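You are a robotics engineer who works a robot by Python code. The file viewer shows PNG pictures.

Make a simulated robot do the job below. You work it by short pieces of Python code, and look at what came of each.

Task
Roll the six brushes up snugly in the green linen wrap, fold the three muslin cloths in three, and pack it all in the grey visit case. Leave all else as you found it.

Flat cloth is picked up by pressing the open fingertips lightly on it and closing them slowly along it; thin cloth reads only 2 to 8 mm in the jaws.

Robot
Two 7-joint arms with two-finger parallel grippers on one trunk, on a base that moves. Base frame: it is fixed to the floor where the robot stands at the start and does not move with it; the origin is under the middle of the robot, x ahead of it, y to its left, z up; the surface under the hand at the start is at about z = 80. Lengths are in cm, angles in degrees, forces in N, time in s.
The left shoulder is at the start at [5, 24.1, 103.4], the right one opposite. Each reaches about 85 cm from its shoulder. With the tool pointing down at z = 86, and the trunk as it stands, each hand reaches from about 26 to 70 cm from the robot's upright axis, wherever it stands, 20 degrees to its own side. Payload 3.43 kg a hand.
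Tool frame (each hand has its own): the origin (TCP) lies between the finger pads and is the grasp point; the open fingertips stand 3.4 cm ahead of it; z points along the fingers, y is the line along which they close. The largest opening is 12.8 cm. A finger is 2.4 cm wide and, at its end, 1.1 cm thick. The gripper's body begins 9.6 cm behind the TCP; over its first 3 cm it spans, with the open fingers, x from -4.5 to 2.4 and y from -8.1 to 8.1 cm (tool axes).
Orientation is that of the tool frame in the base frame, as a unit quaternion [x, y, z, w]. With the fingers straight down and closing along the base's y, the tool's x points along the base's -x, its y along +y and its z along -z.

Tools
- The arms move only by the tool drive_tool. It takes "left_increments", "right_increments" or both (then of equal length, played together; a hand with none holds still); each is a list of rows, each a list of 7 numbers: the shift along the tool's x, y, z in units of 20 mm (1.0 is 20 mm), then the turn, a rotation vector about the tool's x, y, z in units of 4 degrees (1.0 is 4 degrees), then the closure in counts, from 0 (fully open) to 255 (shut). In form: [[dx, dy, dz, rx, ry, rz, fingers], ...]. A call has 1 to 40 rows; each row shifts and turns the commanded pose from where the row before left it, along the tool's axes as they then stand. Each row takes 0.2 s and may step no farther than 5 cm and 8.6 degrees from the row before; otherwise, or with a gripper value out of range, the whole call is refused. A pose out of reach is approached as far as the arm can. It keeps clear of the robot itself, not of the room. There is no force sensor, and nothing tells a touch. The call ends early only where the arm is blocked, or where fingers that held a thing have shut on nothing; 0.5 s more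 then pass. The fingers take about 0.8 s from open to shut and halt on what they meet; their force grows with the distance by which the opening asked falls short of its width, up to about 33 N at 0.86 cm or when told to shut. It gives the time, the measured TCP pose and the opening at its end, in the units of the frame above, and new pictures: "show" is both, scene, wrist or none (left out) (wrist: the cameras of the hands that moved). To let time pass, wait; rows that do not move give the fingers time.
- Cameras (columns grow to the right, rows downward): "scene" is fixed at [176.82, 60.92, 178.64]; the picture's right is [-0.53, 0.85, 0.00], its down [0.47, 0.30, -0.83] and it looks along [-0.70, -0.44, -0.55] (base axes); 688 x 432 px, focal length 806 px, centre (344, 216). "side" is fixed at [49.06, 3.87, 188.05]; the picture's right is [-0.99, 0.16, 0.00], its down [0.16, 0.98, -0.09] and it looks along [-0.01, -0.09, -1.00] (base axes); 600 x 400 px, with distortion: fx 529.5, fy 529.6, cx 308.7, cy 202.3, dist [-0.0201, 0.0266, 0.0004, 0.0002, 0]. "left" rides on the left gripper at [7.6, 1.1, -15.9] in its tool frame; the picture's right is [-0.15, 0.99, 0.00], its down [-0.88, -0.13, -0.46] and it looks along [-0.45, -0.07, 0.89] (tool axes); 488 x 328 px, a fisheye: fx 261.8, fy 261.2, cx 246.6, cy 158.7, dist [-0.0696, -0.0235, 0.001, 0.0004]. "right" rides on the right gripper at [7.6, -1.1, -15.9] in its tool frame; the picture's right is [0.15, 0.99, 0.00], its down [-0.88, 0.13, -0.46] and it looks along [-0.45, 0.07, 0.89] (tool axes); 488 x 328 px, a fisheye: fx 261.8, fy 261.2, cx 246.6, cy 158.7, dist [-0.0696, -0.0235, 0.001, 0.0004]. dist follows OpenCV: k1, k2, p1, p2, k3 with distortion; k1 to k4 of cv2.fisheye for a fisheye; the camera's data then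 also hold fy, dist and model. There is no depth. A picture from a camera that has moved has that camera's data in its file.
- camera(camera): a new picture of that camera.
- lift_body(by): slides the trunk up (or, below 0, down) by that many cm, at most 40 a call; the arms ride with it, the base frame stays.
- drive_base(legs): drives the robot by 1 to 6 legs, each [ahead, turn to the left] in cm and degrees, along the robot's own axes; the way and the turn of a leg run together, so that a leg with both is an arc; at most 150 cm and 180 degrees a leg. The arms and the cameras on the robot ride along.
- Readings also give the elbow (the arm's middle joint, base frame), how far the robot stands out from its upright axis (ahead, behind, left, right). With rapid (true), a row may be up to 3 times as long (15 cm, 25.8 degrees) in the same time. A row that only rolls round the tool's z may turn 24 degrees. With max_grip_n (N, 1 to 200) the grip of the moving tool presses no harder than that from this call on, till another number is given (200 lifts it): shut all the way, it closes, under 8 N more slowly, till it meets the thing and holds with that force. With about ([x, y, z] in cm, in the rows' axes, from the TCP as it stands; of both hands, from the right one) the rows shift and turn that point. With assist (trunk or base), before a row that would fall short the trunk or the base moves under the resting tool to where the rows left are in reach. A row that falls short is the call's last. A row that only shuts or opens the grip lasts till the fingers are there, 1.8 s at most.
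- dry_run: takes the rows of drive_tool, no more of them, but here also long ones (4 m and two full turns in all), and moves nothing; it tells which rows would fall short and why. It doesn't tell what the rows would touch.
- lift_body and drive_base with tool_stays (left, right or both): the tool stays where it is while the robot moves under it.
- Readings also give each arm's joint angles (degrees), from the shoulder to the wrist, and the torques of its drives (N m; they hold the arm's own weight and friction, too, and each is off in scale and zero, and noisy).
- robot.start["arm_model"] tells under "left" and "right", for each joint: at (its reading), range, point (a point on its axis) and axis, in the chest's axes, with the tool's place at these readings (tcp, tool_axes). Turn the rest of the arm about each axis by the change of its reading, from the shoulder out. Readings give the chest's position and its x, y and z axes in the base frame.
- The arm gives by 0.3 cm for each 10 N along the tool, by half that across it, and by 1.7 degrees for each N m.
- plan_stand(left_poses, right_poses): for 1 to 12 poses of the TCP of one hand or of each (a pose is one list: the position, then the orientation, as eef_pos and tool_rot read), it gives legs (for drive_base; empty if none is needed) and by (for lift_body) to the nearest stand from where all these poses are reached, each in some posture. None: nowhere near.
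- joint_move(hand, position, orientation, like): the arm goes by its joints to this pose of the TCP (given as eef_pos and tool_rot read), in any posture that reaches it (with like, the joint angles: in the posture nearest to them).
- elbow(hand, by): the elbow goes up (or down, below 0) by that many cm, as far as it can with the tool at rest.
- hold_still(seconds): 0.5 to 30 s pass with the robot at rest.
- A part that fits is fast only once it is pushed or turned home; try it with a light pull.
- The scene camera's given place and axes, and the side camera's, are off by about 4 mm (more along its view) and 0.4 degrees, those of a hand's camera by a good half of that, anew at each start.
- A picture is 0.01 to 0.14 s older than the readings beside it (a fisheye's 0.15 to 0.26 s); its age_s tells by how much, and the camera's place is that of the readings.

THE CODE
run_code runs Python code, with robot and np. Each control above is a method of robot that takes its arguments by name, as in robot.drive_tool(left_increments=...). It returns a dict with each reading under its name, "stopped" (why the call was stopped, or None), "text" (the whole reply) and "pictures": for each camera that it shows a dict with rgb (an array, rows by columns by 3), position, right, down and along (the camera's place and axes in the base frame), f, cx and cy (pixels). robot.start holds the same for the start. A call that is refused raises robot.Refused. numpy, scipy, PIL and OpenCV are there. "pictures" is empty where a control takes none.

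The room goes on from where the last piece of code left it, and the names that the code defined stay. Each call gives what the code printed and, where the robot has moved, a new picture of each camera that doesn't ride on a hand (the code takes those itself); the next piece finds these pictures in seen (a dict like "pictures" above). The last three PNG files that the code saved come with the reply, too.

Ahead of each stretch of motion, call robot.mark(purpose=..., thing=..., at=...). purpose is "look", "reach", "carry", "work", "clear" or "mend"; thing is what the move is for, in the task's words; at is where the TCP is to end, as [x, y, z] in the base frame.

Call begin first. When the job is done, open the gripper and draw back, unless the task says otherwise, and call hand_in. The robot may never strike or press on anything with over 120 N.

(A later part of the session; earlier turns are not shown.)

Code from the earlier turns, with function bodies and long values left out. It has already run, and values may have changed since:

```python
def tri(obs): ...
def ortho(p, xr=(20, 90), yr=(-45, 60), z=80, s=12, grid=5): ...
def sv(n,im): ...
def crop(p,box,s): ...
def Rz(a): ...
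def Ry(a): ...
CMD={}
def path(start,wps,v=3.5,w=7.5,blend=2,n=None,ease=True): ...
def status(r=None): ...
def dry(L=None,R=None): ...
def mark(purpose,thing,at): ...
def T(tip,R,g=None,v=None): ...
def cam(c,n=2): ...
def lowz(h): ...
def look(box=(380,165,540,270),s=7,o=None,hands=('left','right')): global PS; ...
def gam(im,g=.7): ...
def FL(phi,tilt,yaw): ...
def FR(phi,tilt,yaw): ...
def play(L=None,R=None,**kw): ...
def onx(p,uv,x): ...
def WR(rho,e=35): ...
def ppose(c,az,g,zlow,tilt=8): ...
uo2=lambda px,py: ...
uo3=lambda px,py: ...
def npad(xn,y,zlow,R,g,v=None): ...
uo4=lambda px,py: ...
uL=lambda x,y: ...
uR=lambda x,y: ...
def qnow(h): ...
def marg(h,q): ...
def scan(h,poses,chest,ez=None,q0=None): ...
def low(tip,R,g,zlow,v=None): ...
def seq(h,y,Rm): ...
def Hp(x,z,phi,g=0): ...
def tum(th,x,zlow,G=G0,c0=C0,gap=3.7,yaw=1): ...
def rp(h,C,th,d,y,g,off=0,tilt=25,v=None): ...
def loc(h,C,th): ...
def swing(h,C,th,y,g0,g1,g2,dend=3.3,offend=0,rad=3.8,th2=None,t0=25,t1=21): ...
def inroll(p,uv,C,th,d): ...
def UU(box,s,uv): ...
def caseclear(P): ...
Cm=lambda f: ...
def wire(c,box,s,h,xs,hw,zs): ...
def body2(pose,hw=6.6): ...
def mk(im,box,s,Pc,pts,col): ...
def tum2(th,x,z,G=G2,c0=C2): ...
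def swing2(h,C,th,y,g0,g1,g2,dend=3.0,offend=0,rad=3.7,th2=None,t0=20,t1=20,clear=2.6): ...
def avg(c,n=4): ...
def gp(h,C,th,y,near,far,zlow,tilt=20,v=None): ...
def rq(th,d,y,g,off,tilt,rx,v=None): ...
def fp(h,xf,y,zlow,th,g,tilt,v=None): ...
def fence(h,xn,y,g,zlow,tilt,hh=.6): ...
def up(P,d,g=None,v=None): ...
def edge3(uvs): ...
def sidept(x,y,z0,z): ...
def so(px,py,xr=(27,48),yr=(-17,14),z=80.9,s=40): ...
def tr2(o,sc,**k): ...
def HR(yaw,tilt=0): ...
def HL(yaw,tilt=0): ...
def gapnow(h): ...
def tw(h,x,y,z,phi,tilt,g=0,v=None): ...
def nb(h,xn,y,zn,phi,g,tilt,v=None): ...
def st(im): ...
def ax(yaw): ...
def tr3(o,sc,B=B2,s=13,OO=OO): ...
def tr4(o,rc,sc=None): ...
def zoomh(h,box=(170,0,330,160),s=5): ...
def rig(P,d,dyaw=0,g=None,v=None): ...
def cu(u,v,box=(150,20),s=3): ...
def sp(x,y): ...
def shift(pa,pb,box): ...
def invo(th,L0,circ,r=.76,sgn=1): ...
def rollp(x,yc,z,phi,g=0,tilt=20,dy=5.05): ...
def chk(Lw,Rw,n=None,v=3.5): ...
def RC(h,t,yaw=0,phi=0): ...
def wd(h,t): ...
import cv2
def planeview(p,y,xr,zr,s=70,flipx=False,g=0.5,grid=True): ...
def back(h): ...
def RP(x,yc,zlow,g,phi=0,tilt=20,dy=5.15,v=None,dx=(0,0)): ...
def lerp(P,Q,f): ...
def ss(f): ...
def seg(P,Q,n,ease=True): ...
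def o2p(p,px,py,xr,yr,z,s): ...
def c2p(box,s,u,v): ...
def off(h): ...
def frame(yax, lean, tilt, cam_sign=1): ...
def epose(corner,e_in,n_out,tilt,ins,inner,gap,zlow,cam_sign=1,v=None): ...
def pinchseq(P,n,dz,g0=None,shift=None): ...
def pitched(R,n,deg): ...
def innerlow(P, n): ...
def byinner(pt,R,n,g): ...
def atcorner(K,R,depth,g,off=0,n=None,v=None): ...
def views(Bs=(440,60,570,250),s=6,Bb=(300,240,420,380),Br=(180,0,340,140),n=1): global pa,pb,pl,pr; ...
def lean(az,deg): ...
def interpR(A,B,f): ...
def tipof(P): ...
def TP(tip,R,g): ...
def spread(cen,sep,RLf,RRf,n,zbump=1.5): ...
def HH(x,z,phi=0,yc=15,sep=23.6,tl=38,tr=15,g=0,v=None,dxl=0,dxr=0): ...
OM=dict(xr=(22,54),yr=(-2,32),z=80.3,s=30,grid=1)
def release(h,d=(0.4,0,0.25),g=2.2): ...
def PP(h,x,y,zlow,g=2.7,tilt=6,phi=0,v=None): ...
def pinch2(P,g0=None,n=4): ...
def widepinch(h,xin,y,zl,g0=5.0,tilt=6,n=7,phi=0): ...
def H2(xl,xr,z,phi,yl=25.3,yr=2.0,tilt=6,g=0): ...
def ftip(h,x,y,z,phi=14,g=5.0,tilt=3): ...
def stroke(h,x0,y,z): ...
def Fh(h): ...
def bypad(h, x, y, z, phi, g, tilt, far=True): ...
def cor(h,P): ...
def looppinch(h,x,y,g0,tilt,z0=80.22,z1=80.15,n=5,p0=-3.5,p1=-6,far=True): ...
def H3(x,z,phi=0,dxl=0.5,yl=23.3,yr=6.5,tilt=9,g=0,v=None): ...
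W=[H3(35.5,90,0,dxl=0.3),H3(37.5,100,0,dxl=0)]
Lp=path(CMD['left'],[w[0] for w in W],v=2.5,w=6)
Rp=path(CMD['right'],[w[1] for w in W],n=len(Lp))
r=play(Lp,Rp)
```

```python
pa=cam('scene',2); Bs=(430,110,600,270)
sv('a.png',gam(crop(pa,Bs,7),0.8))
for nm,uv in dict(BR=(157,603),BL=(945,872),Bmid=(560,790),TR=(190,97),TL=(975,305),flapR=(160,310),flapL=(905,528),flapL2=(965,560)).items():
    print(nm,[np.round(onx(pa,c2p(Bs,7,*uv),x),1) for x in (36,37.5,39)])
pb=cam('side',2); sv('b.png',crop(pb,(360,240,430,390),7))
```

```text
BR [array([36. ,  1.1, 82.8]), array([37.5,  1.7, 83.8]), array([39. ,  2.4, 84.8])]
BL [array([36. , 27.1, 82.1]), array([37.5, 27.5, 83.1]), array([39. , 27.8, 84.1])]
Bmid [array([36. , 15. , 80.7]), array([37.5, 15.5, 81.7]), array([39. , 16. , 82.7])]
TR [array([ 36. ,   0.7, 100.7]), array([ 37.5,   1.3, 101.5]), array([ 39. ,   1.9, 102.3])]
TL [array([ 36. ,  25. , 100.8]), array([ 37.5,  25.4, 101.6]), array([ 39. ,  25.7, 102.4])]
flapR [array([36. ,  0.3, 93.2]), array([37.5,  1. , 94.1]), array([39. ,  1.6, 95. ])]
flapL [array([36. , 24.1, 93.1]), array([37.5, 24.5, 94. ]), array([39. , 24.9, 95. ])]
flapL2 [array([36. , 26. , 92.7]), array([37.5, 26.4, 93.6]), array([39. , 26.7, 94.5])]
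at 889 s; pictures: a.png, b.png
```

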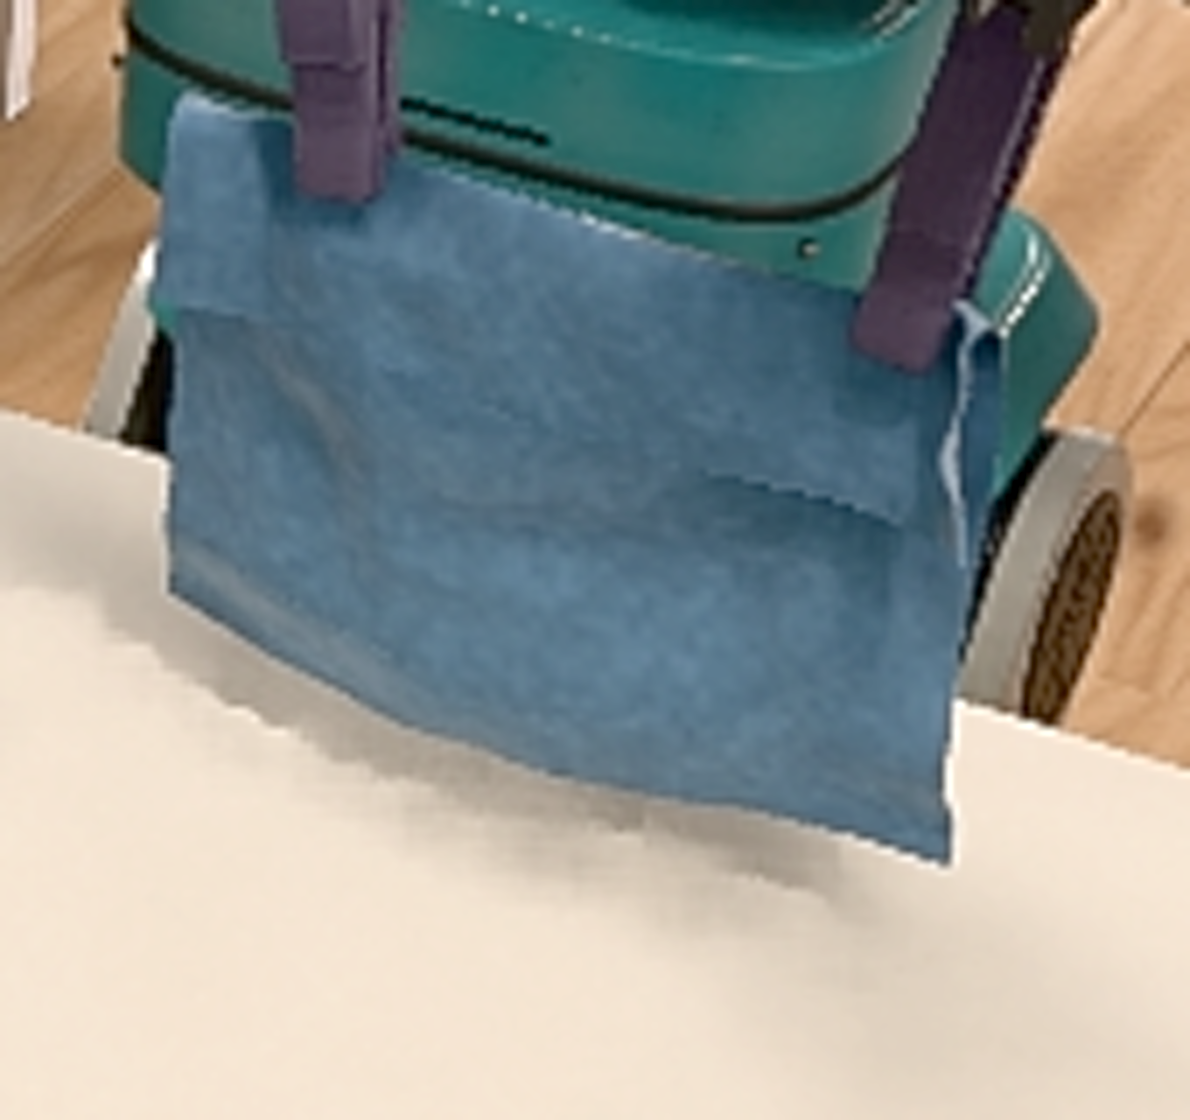

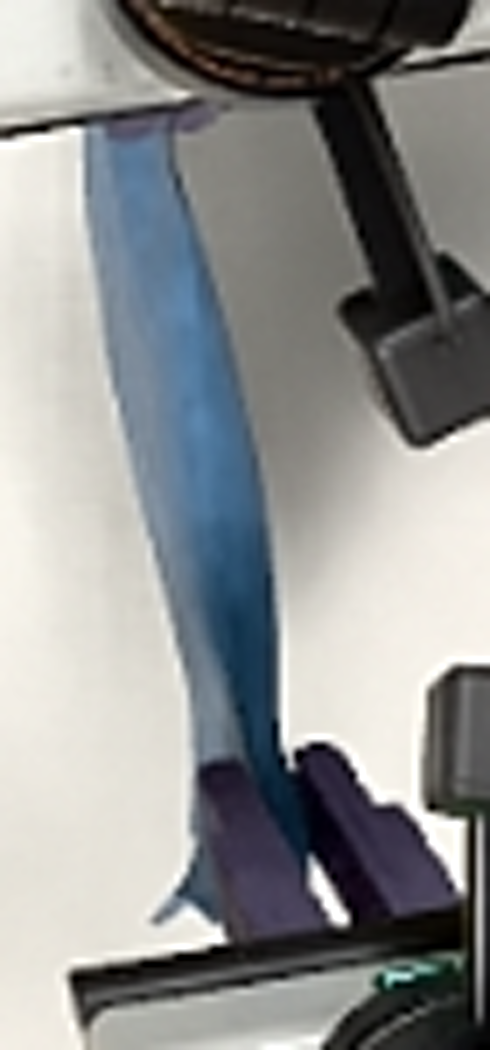

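```python
W=[H3(41,98.8,0,dxl=0),H3(37.5,97.1,0,dxl=0),H3(33,93.6,2,dxl=0),H3(28.8,89.6,6,dxl=0)]
Lp=path(CMD['left'],[w[0] for w in W],v=1.6,w=6); Rp=path(CMD['right'],[w[1] for w in W],n=len(Lp))
r=dry(Lp,Rp); print(r['text'][:300])
if 'every row' in r['text']:
    mark('work','blue muslin cloth (lay the lowest third)',Rp[-1][0])
    r=play(Lp,Rp)
    look((430,130,600,270),7,OM,['left','right'])
```

```text
14 rows; every row is in reach
every row is in reach
L pos [29.3  24.16 92.96] err [0.15 0.33 0.02] rot err 0.2 gap 1.09 q [127.8, 70.6, -112.7, 132.5, -62.6, 87.1, -30.1] elb [15.0, 52.7, 114.6]
R pos [29.2   5.96 92.83] err [ 0.05 -0.01 -0.11] rot err 0.6 gap 0.21 q [134.6, 4.4, -114.4, 110.2, -41.7, 53.3, -8.4] elb [27.7, -24.7, 129.0]
t 892.1 stopped None chest [-0.0, -0.0, 107.83]
wall 9 s, rows 14
at 892 s; pictures: scene, side, a.png, b.png, c.png
```

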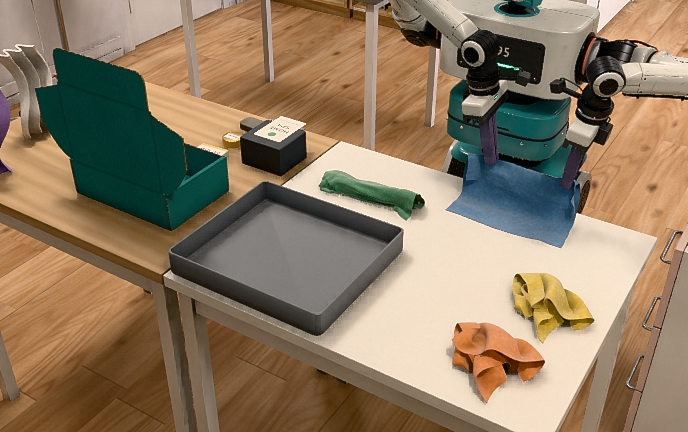

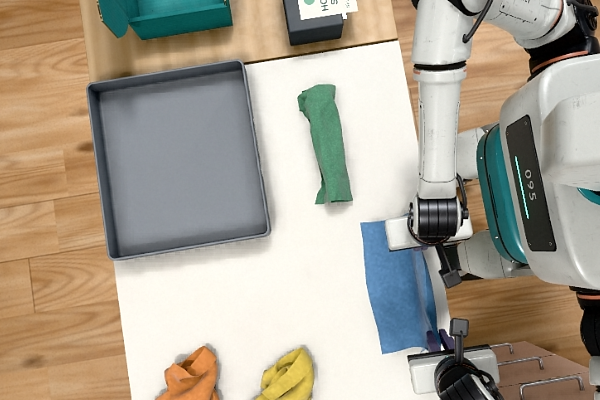

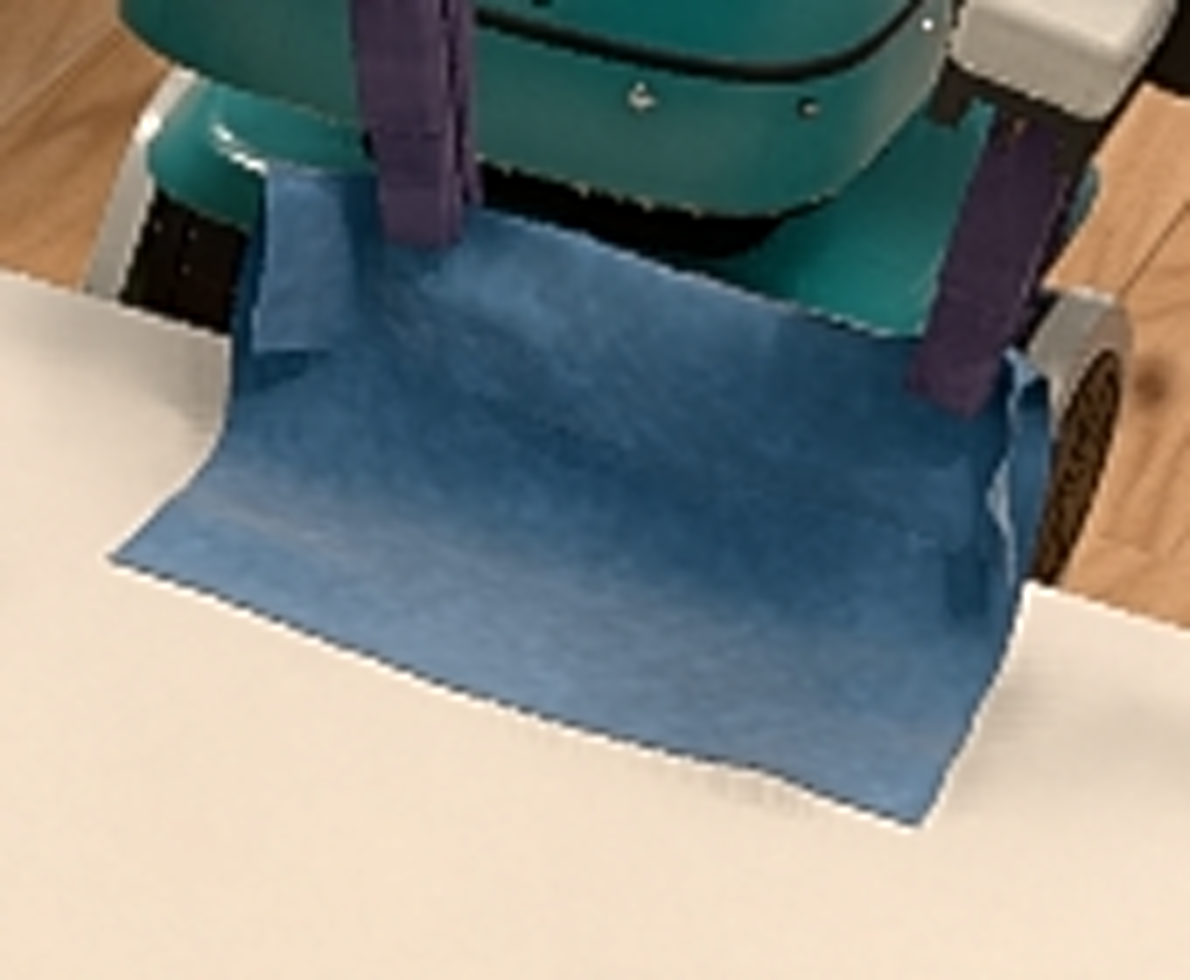

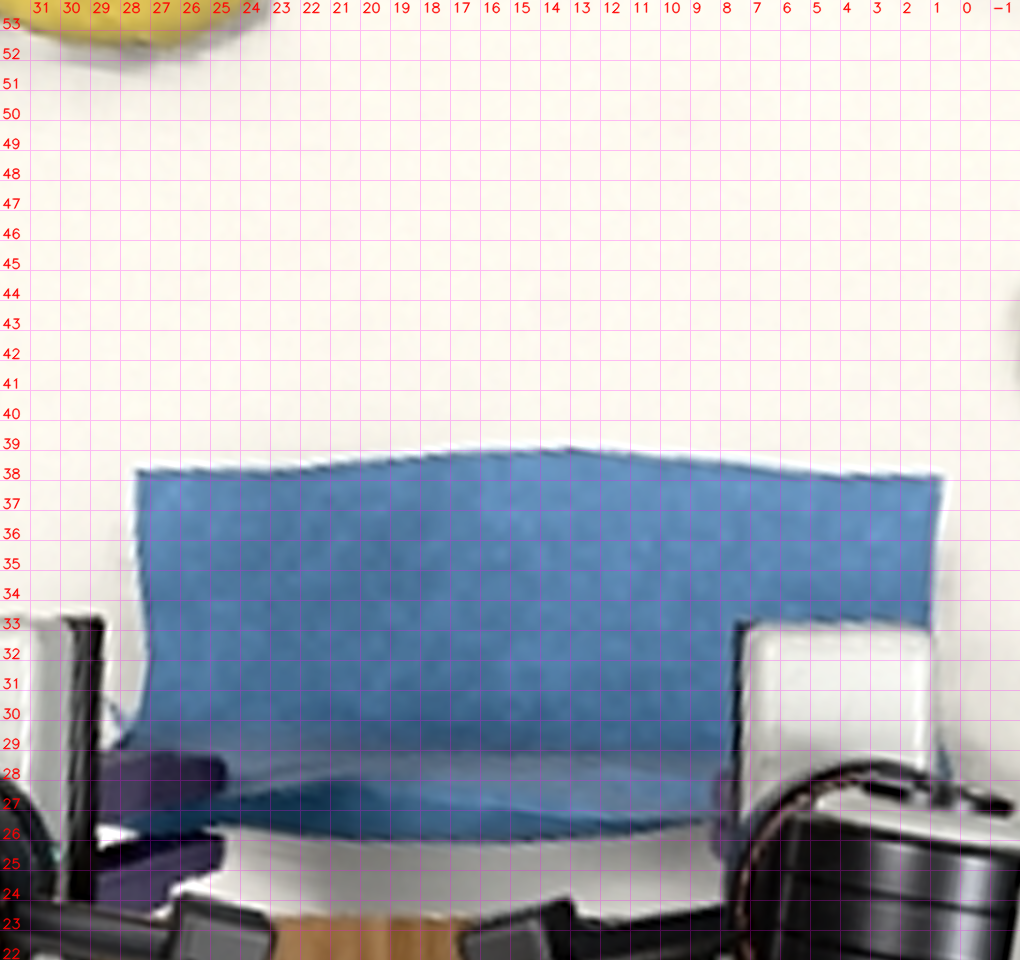

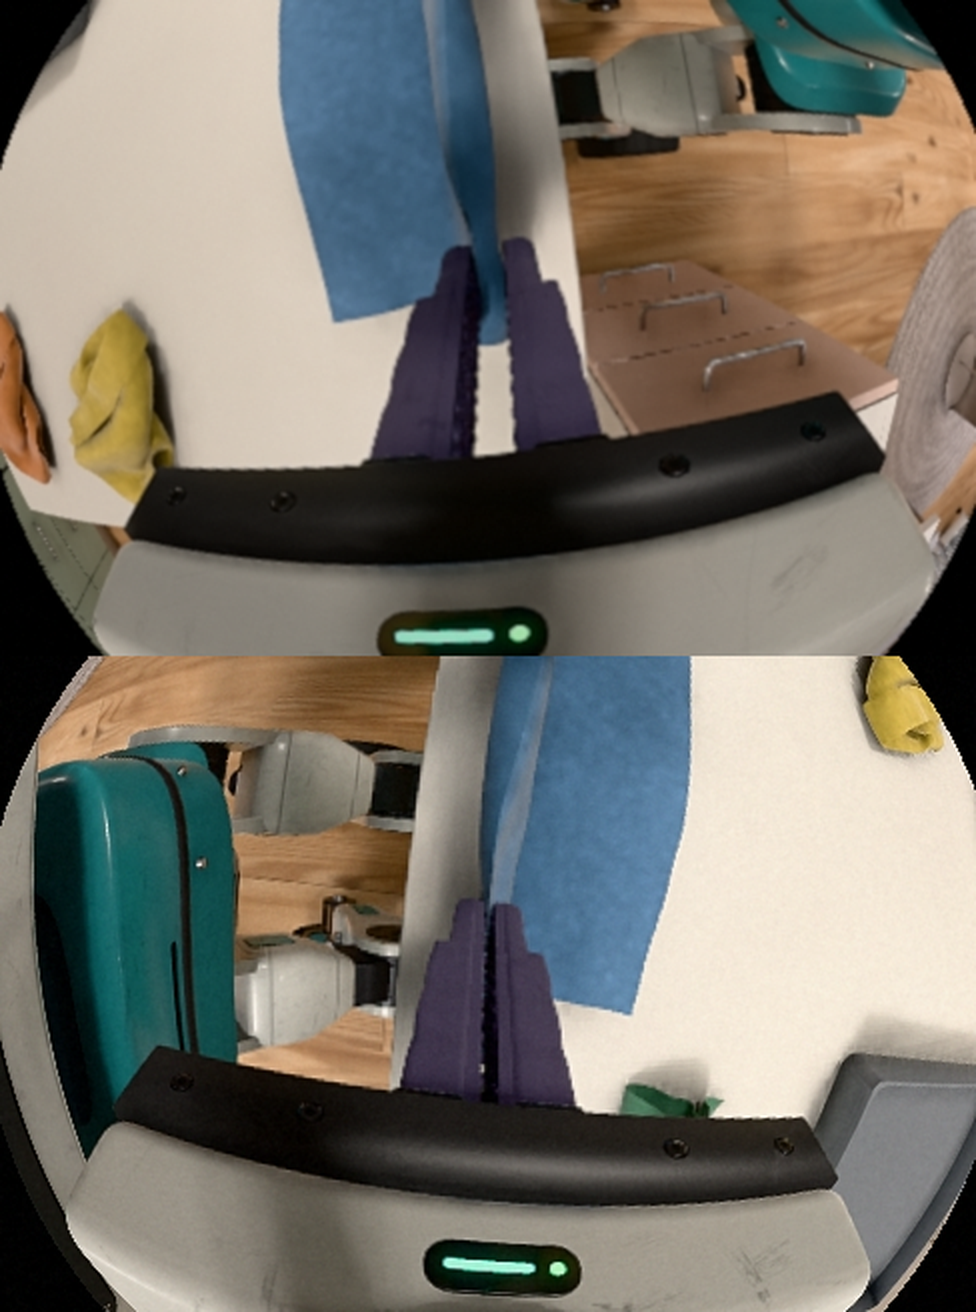

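```python
W=[H3(31.0,87.2,12,dxl=-0.1,yl=23.5),H3(33.6,85.7,22,dxl=-0.1,yl=23.6),H3(35.6,84.0,32,dxl=-0.1,yl=23.6),H3(36.7,82.3,40,dxl=-0.1,yl=23.6)]
Lp=path(CMD['left'],[w[0] for w in W],v=1.3,w=6); Rp=path(CMD['right'],[w[1] for w in W],n=len(Lp))
r=dry(Lp,Rp); print(r['text'][:300],caseclear(Rp))
if 'every row' in r['text']:
    mark('work','blue muslin cloth (second fold)',Rp[-1][0])
    r=play(Lp,Rp)
    look((430,170,590,270),8,OM,['left','right'])
```

```text
12 rows; every row is in reach
every row is in reach 10.28
L pos [38.87 24.41 84.94] err [0.11 0.28 0.07] rot err 0.2 gap 1.11 q [101.7, 40.5, -118.6, 80.0, -47.1, 99.5, -54.2] elb [29.4, 42.9, 112.0]
R pos [38.93  5.96 84.82] err [ 0.07 -0.01 -0.05] rot err 0.5 gap 0.21 q [97.8, -3.8, -117.0, 56.4, -29.9, 89.3, -38.2] elb [35.7, -20.3, 111.2]
t 894.9 stopped None chest [-0.0, -0.01, 107.92]
wall 10 s, rows 12
at 895 s; pictures: scene, side, a.png, b.png, c.png
```

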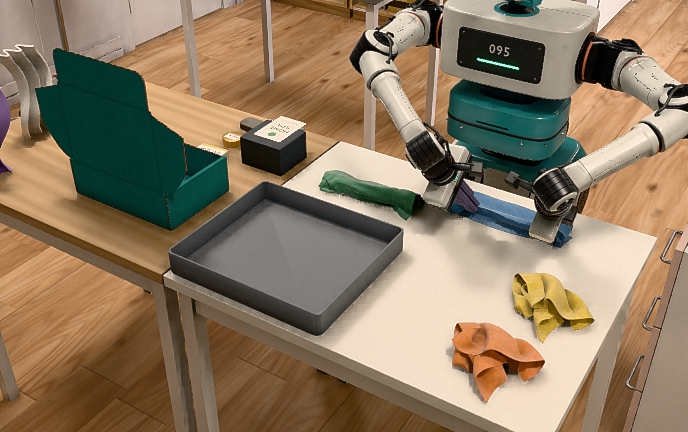

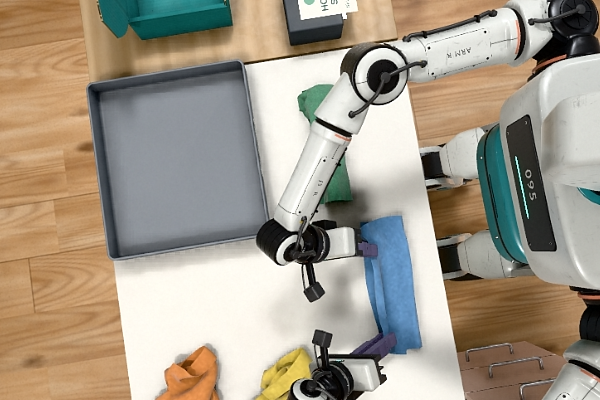

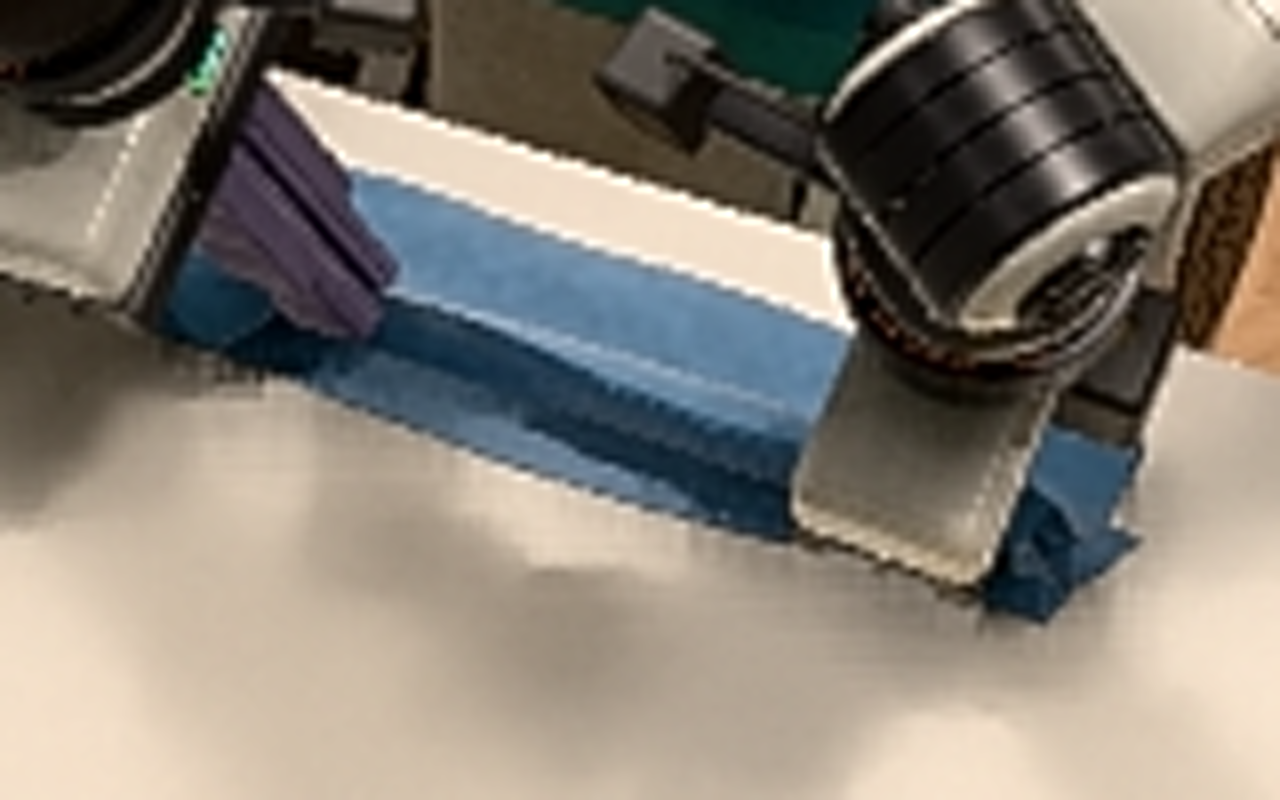

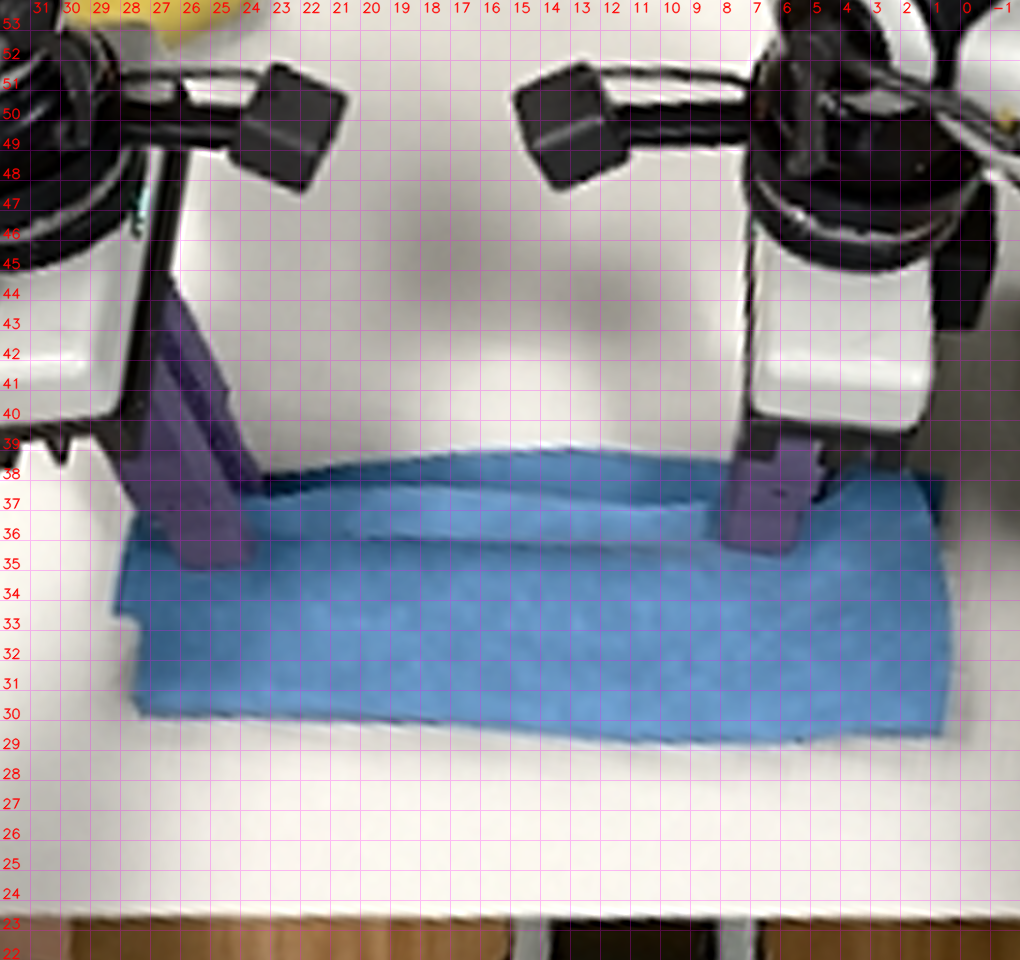

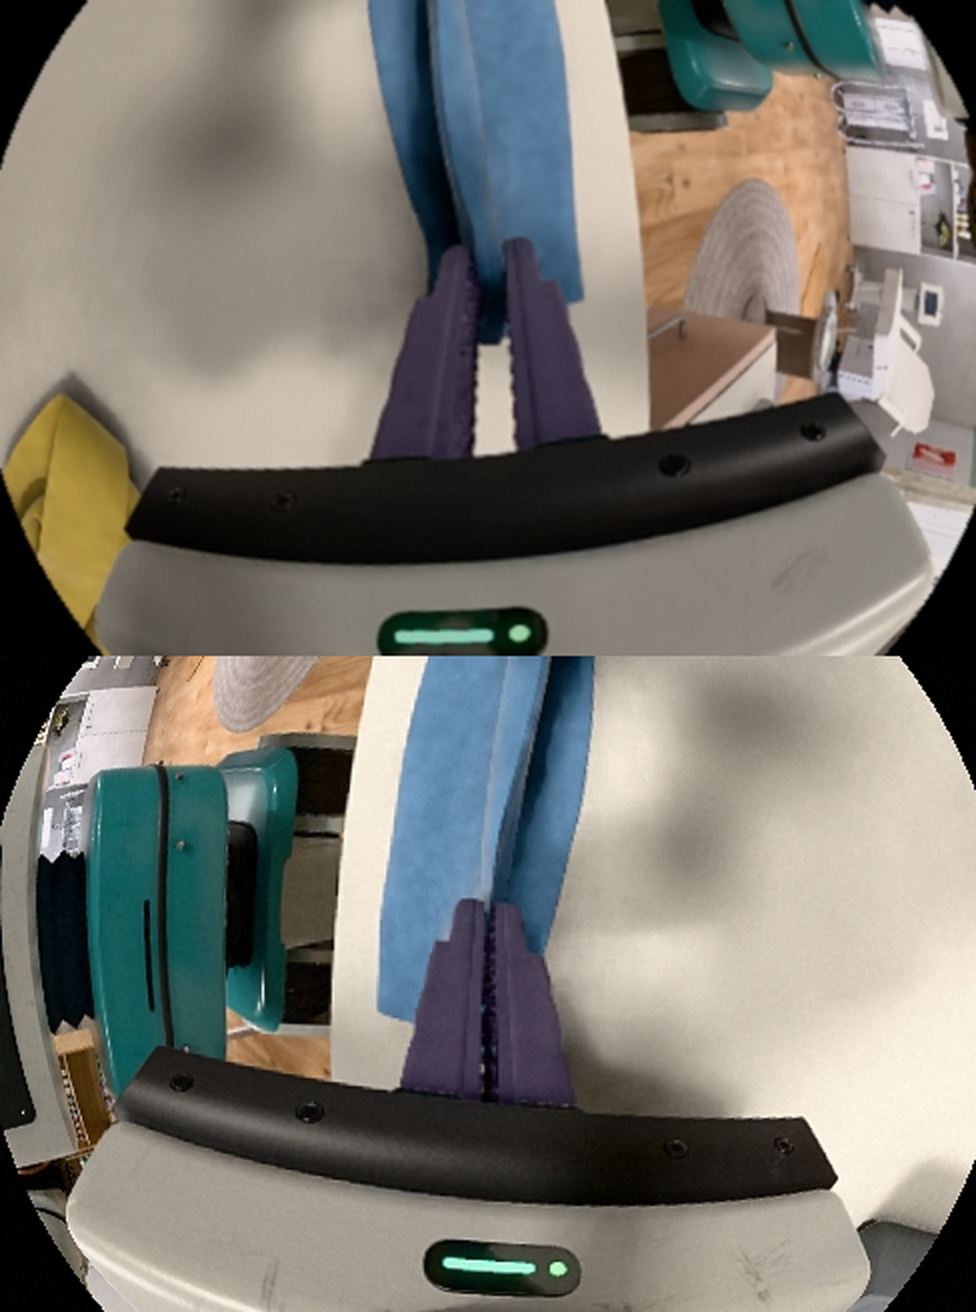

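```python
LR=[]
a=release('left',(0.5,0,0.25),2.6); b=release('right',(0.5,0,0.25),2.2)
Lw=[up(a[-1],(3.2,0.3,4.5),3.0,2.5),T((50,29,93),Rz(-10)@FL(5,8,0),3.0),T((59,31,92),Ry(-12)@Rz(-55)@FL(0,0,0),3.0)]
Rw=[up(b[-1],(3.2,-0.3,4.5),3.0,2.5),T((46,-1,96),FR(0,70,0),3.2)]
pL=path(a[-1],Lw,v=3.5); pR=path(b[-1],Rw,n=len(pL))
Lp=a+pL; Rp=b+pR
r=dry(Lp,Rp); print(r['text'][:300],caseclear(Rp))
if 'every row' in r['text']:
    mark('reach','yellow muslin cloth',Lp[-1][0])
    r=play(Lp,Rp)
    look((430,170,610,350),6,OM,['left','right'])
```

```text
20 rows; every row is in reach
every row is in reach 9.44
L pos [58.46 31.13 95.35] err [0.17 0.13 0.02] rot err 0.7 gap 3.02 q [115.0, 44.0, -110.7, 77.0, -78.5, 81.3, -115.0] elb [26.7, 44.3, 117.2]
R pos [46.04 -4.27 97.03] err [ 0.04 -0.08 -0.13] rot err 0.2 gap 3.02 q [90.9, 53.4, -96.2, 102.8, -24.5, 41.9, -75.6] elb [25.1, -47.8, 107.9]
t 899.3 stopped None chest [-0.0, -0.01, 107.83]
wall 7 s, rows 20
at 899 s; pictures: scene, side, a.png, b.png, c.png
```

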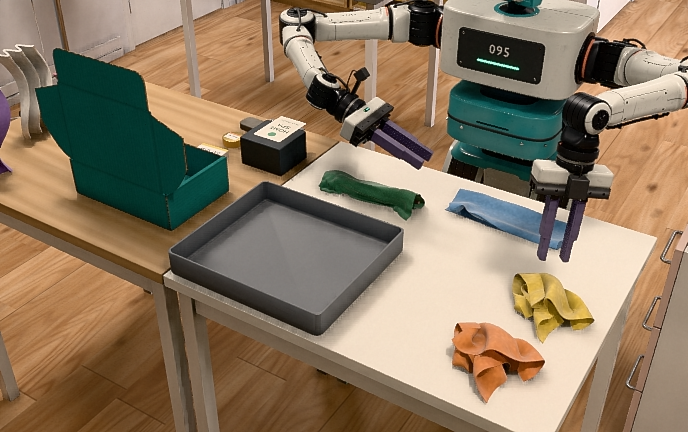

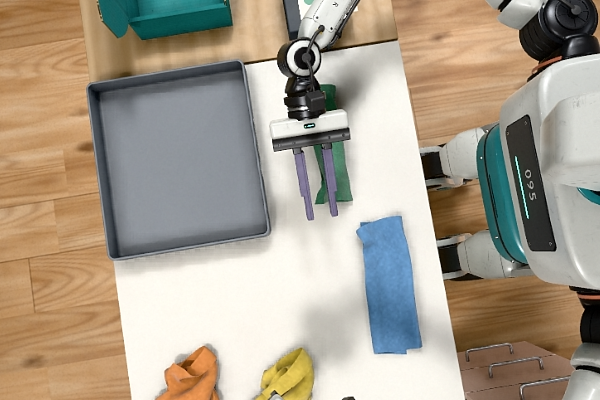

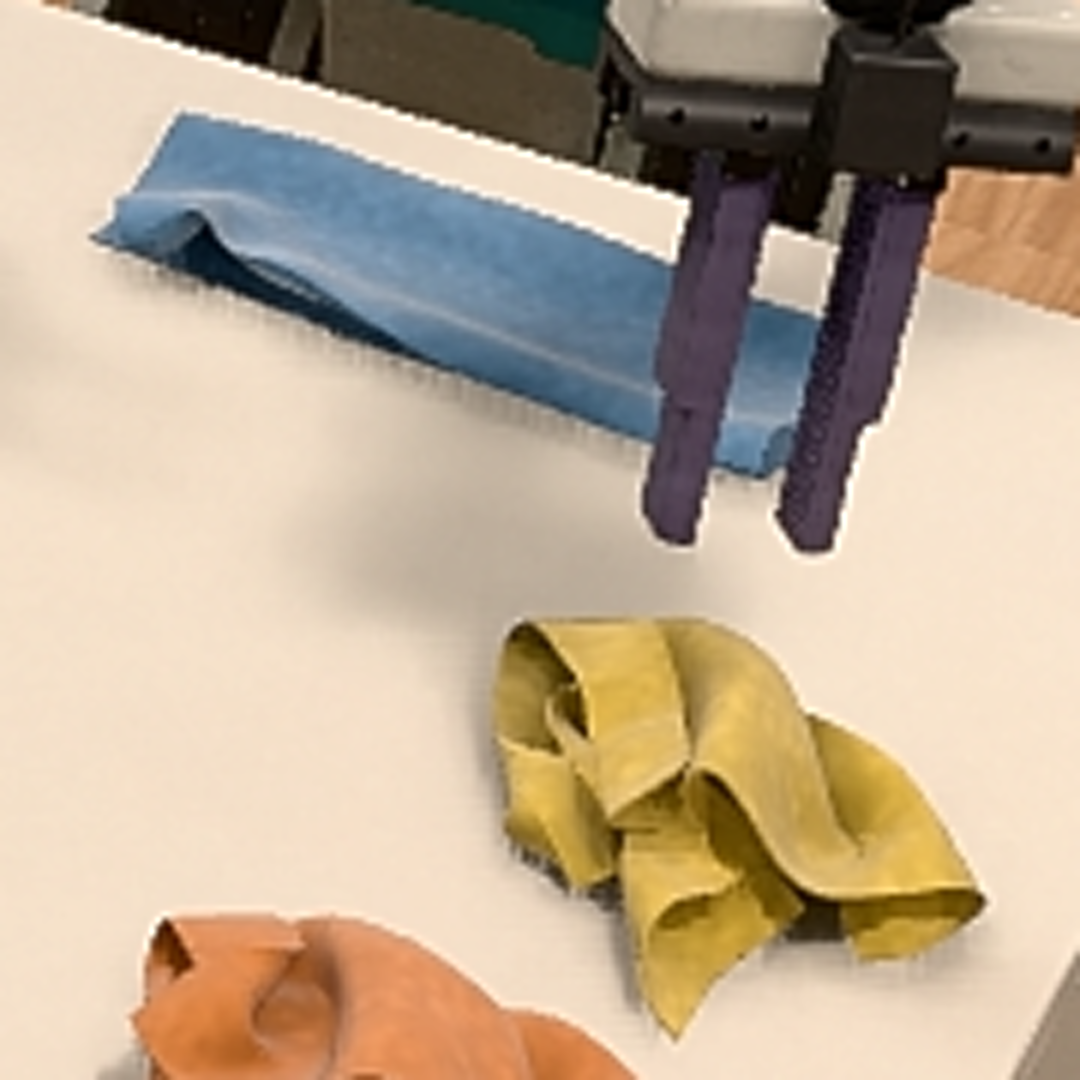

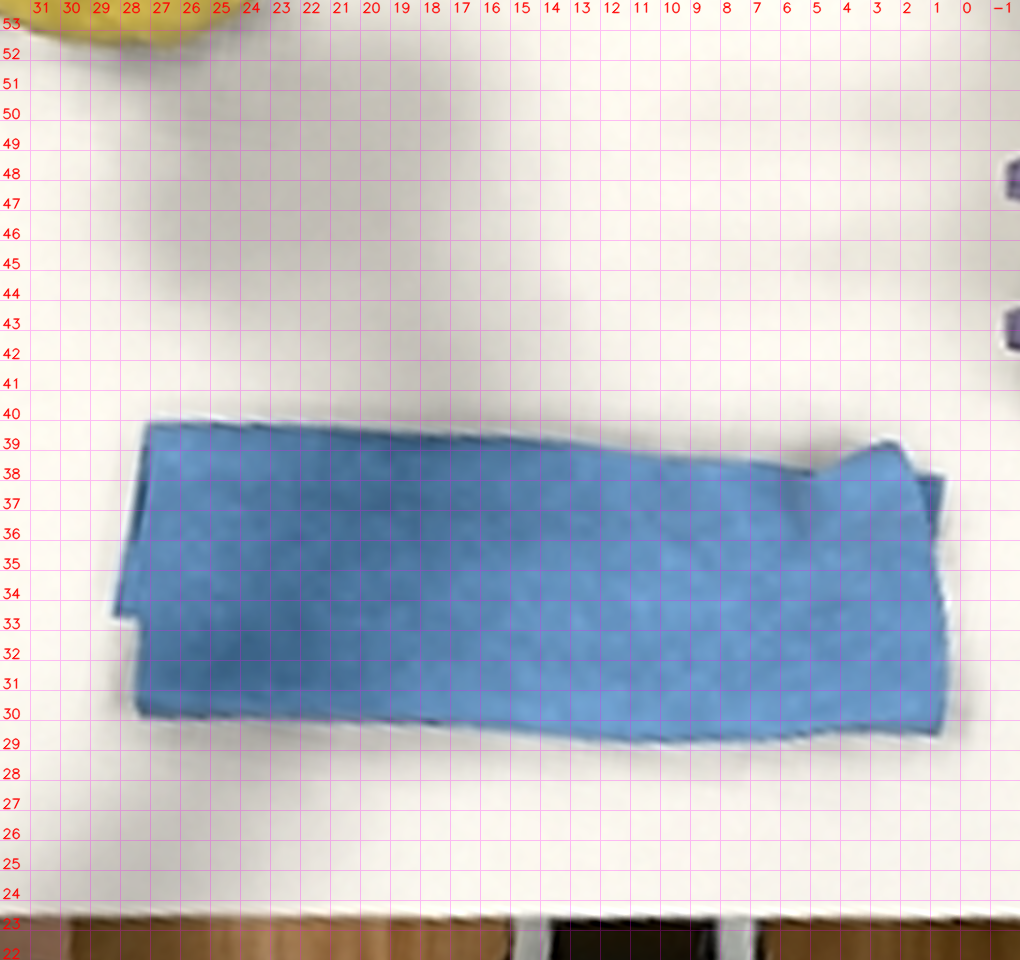

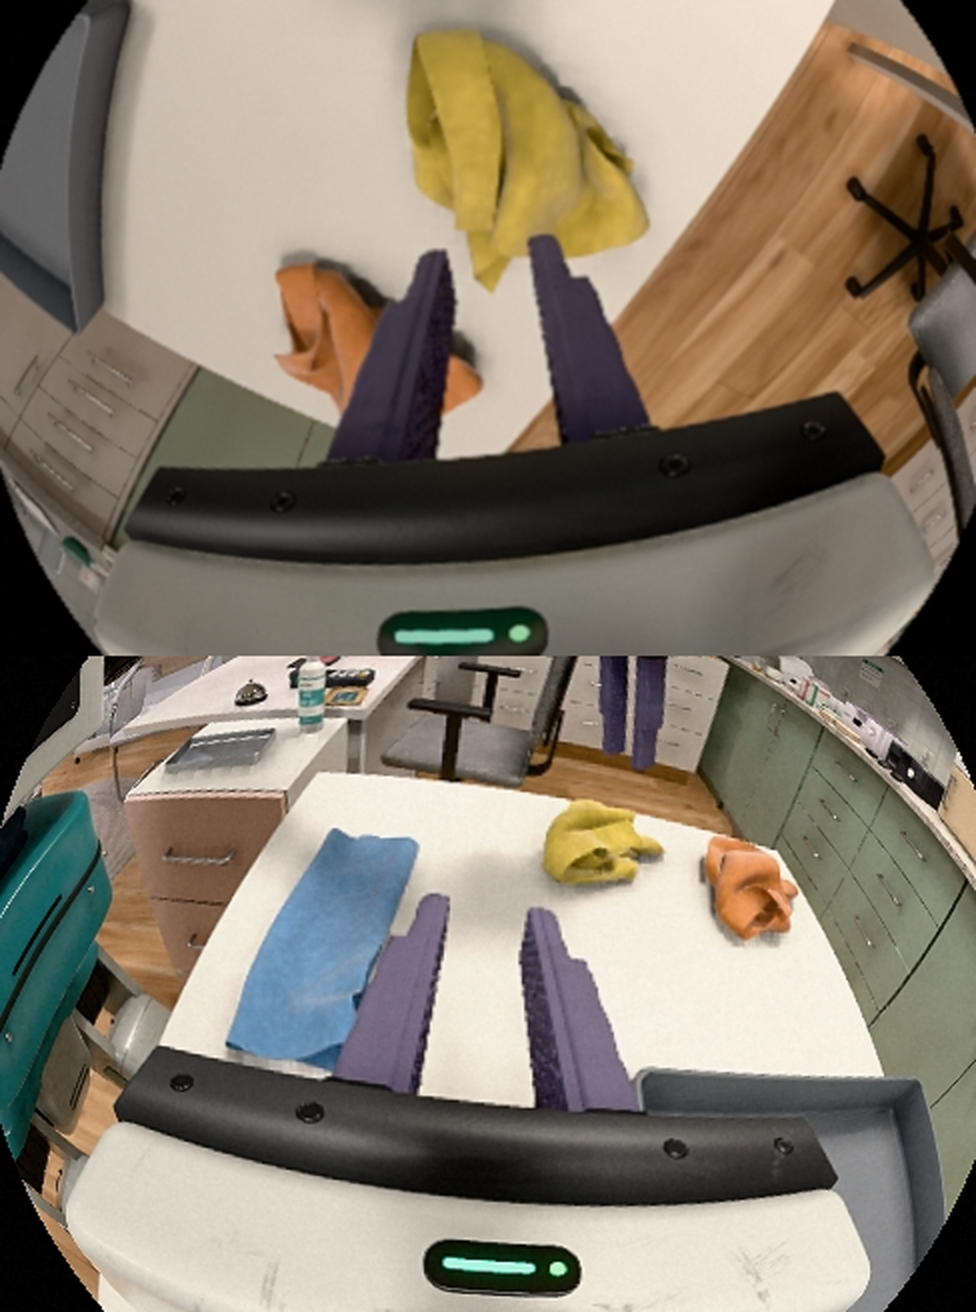

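```python
import inspect
status()
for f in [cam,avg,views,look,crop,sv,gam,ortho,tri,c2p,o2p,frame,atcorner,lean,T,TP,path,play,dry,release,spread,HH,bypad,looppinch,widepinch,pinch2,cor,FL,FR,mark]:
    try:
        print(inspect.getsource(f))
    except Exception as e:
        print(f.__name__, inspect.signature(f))
```

```text
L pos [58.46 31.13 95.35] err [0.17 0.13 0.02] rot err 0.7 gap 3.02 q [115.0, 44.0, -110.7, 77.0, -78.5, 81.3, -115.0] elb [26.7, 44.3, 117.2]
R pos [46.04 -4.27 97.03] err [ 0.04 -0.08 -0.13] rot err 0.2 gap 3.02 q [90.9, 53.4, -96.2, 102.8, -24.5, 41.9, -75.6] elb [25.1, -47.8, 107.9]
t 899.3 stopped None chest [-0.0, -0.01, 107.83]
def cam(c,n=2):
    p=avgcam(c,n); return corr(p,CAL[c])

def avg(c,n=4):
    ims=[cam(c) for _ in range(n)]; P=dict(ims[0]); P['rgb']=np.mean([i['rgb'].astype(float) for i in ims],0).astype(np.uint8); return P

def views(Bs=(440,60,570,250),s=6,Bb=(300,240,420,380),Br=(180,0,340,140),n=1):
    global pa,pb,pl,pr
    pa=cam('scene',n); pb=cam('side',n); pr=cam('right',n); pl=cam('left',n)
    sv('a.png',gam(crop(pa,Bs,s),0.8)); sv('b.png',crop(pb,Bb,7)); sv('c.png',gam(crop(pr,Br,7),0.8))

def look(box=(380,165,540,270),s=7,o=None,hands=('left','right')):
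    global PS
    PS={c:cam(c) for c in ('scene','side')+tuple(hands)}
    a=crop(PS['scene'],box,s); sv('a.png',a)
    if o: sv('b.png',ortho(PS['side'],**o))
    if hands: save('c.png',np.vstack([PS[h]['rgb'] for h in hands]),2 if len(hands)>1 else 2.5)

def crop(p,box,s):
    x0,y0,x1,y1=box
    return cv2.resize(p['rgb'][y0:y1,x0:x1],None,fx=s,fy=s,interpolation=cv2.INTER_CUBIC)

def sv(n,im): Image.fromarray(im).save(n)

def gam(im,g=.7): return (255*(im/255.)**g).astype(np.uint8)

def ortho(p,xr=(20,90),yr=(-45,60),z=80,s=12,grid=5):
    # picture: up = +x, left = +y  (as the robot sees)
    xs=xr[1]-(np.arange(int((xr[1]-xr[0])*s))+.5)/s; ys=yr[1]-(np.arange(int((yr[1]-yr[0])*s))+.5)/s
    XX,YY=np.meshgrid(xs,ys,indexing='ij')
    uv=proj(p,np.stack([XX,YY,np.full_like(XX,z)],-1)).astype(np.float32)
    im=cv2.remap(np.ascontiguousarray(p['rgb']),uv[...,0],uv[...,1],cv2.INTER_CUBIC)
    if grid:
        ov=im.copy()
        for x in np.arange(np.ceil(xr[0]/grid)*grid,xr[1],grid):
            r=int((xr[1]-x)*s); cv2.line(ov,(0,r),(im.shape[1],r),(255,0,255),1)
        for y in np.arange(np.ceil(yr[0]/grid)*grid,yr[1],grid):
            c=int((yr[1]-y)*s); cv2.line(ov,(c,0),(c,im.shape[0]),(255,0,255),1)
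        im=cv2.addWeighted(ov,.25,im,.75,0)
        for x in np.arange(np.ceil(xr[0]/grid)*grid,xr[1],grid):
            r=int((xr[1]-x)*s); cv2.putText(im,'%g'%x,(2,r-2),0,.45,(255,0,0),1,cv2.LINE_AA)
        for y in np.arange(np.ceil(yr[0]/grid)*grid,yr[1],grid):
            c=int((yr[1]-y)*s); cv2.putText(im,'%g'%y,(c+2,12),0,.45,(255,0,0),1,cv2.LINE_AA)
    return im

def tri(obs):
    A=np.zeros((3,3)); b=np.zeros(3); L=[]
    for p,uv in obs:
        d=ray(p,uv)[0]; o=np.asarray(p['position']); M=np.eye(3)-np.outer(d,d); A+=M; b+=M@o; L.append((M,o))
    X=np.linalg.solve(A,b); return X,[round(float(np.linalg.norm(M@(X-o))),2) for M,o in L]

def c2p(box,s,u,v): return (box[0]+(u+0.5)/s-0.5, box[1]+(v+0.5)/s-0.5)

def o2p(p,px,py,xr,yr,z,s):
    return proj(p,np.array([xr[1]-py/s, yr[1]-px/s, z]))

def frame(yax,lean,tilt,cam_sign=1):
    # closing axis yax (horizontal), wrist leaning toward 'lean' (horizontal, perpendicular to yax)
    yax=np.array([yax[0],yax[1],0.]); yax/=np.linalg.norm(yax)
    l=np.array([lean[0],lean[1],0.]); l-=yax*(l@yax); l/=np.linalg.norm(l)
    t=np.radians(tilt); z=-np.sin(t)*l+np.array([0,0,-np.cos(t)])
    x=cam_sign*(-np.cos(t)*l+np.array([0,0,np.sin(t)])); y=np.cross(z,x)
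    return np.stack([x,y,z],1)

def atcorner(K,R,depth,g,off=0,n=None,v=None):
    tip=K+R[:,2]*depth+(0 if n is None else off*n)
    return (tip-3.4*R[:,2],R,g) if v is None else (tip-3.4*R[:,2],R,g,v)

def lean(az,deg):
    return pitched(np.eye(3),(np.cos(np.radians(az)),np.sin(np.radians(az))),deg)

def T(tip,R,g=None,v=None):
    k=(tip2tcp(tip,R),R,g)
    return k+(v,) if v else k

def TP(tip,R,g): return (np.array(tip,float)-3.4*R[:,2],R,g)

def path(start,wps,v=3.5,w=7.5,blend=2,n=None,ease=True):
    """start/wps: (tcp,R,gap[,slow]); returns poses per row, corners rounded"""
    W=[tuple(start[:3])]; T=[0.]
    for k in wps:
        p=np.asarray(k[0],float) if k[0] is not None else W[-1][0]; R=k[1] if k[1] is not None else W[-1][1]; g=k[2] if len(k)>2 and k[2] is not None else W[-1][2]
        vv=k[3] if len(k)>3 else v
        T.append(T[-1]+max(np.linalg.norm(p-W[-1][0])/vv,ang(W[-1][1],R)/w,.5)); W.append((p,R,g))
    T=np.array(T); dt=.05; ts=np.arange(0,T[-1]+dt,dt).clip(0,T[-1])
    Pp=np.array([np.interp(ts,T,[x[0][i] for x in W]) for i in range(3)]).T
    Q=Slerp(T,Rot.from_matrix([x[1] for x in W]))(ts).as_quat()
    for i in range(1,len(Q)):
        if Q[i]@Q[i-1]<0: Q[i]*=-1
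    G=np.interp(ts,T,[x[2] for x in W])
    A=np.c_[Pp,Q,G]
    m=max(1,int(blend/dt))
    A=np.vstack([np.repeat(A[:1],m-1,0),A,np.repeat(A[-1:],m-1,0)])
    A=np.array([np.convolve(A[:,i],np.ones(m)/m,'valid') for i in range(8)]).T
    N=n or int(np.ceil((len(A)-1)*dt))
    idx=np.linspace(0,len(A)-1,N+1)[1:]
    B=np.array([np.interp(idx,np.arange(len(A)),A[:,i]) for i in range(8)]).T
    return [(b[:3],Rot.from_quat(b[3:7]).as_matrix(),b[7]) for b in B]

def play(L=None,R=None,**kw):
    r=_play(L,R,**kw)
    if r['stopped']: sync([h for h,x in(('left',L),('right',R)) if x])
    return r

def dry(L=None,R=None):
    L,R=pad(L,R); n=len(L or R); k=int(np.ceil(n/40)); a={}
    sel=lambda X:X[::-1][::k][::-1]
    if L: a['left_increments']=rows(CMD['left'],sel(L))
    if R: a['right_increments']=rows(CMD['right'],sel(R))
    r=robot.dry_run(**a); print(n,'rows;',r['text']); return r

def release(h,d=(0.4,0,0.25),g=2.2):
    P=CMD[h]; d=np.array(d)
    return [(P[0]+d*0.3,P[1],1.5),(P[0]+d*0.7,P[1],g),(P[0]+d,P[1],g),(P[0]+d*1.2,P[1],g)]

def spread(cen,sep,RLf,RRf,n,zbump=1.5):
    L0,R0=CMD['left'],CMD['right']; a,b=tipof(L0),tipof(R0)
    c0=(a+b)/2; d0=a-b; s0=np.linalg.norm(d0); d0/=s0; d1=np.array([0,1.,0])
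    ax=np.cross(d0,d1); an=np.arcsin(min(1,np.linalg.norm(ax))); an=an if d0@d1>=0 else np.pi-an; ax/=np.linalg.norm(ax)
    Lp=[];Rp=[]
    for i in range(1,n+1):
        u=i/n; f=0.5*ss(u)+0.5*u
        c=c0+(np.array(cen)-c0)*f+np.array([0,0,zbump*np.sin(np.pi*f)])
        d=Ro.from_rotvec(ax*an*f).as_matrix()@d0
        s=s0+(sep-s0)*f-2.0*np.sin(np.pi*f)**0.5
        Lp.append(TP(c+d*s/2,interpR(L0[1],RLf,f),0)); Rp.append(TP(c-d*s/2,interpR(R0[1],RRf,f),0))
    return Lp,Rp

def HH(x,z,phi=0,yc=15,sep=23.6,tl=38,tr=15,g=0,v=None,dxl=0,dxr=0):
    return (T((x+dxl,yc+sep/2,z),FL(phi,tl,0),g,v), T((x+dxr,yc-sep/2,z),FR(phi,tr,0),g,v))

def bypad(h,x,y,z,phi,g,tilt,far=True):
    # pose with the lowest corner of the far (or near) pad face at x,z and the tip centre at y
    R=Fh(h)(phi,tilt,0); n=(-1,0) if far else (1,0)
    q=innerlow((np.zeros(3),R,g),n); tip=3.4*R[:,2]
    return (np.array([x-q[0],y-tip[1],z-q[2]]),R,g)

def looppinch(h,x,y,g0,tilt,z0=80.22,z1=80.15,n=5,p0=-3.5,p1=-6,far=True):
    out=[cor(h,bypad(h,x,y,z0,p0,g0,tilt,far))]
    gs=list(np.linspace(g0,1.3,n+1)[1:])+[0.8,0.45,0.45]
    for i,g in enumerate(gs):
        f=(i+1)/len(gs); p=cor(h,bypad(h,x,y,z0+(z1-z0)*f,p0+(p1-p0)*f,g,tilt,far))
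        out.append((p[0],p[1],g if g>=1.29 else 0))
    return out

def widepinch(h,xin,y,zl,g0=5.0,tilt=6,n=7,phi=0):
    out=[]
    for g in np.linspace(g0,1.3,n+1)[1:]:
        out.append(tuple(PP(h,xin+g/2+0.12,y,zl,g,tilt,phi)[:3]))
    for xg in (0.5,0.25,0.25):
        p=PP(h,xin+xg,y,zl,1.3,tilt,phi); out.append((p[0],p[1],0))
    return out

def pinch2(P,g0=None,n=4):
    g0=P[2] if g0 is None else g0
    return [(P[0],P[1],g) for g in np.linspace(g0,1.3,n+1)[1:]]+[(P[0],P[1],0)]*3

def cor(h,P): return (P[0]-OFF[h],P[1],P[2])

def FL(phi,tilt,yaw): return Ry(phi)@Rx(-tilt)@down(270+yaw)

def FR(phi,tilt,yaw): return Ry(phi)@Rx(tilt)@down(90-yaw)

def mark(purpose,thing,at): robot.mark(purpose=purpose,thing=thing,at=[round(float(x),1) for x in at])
at 899 s; pictures: none, as the robot has not moved
```

```python
pa=cam('scene',3); pb=cam('side',3); pl=cam('left',3)
BS=(480,260,660,420)
sv('a.png',gam(crop(pa,BS,6),1.0))
sv('b.png',ortho(pb,xr=(44,90),yr=(12,46),z=81.5,s=26,grid=2))
sv('c.png',cv2.resize(pl['rgb'],None,fx=2.6,fy=2.6,interpolation=cv2.INTER_CUBIC))
```

```text
at 899 s; pictures: a.png, b.png, c.png
```

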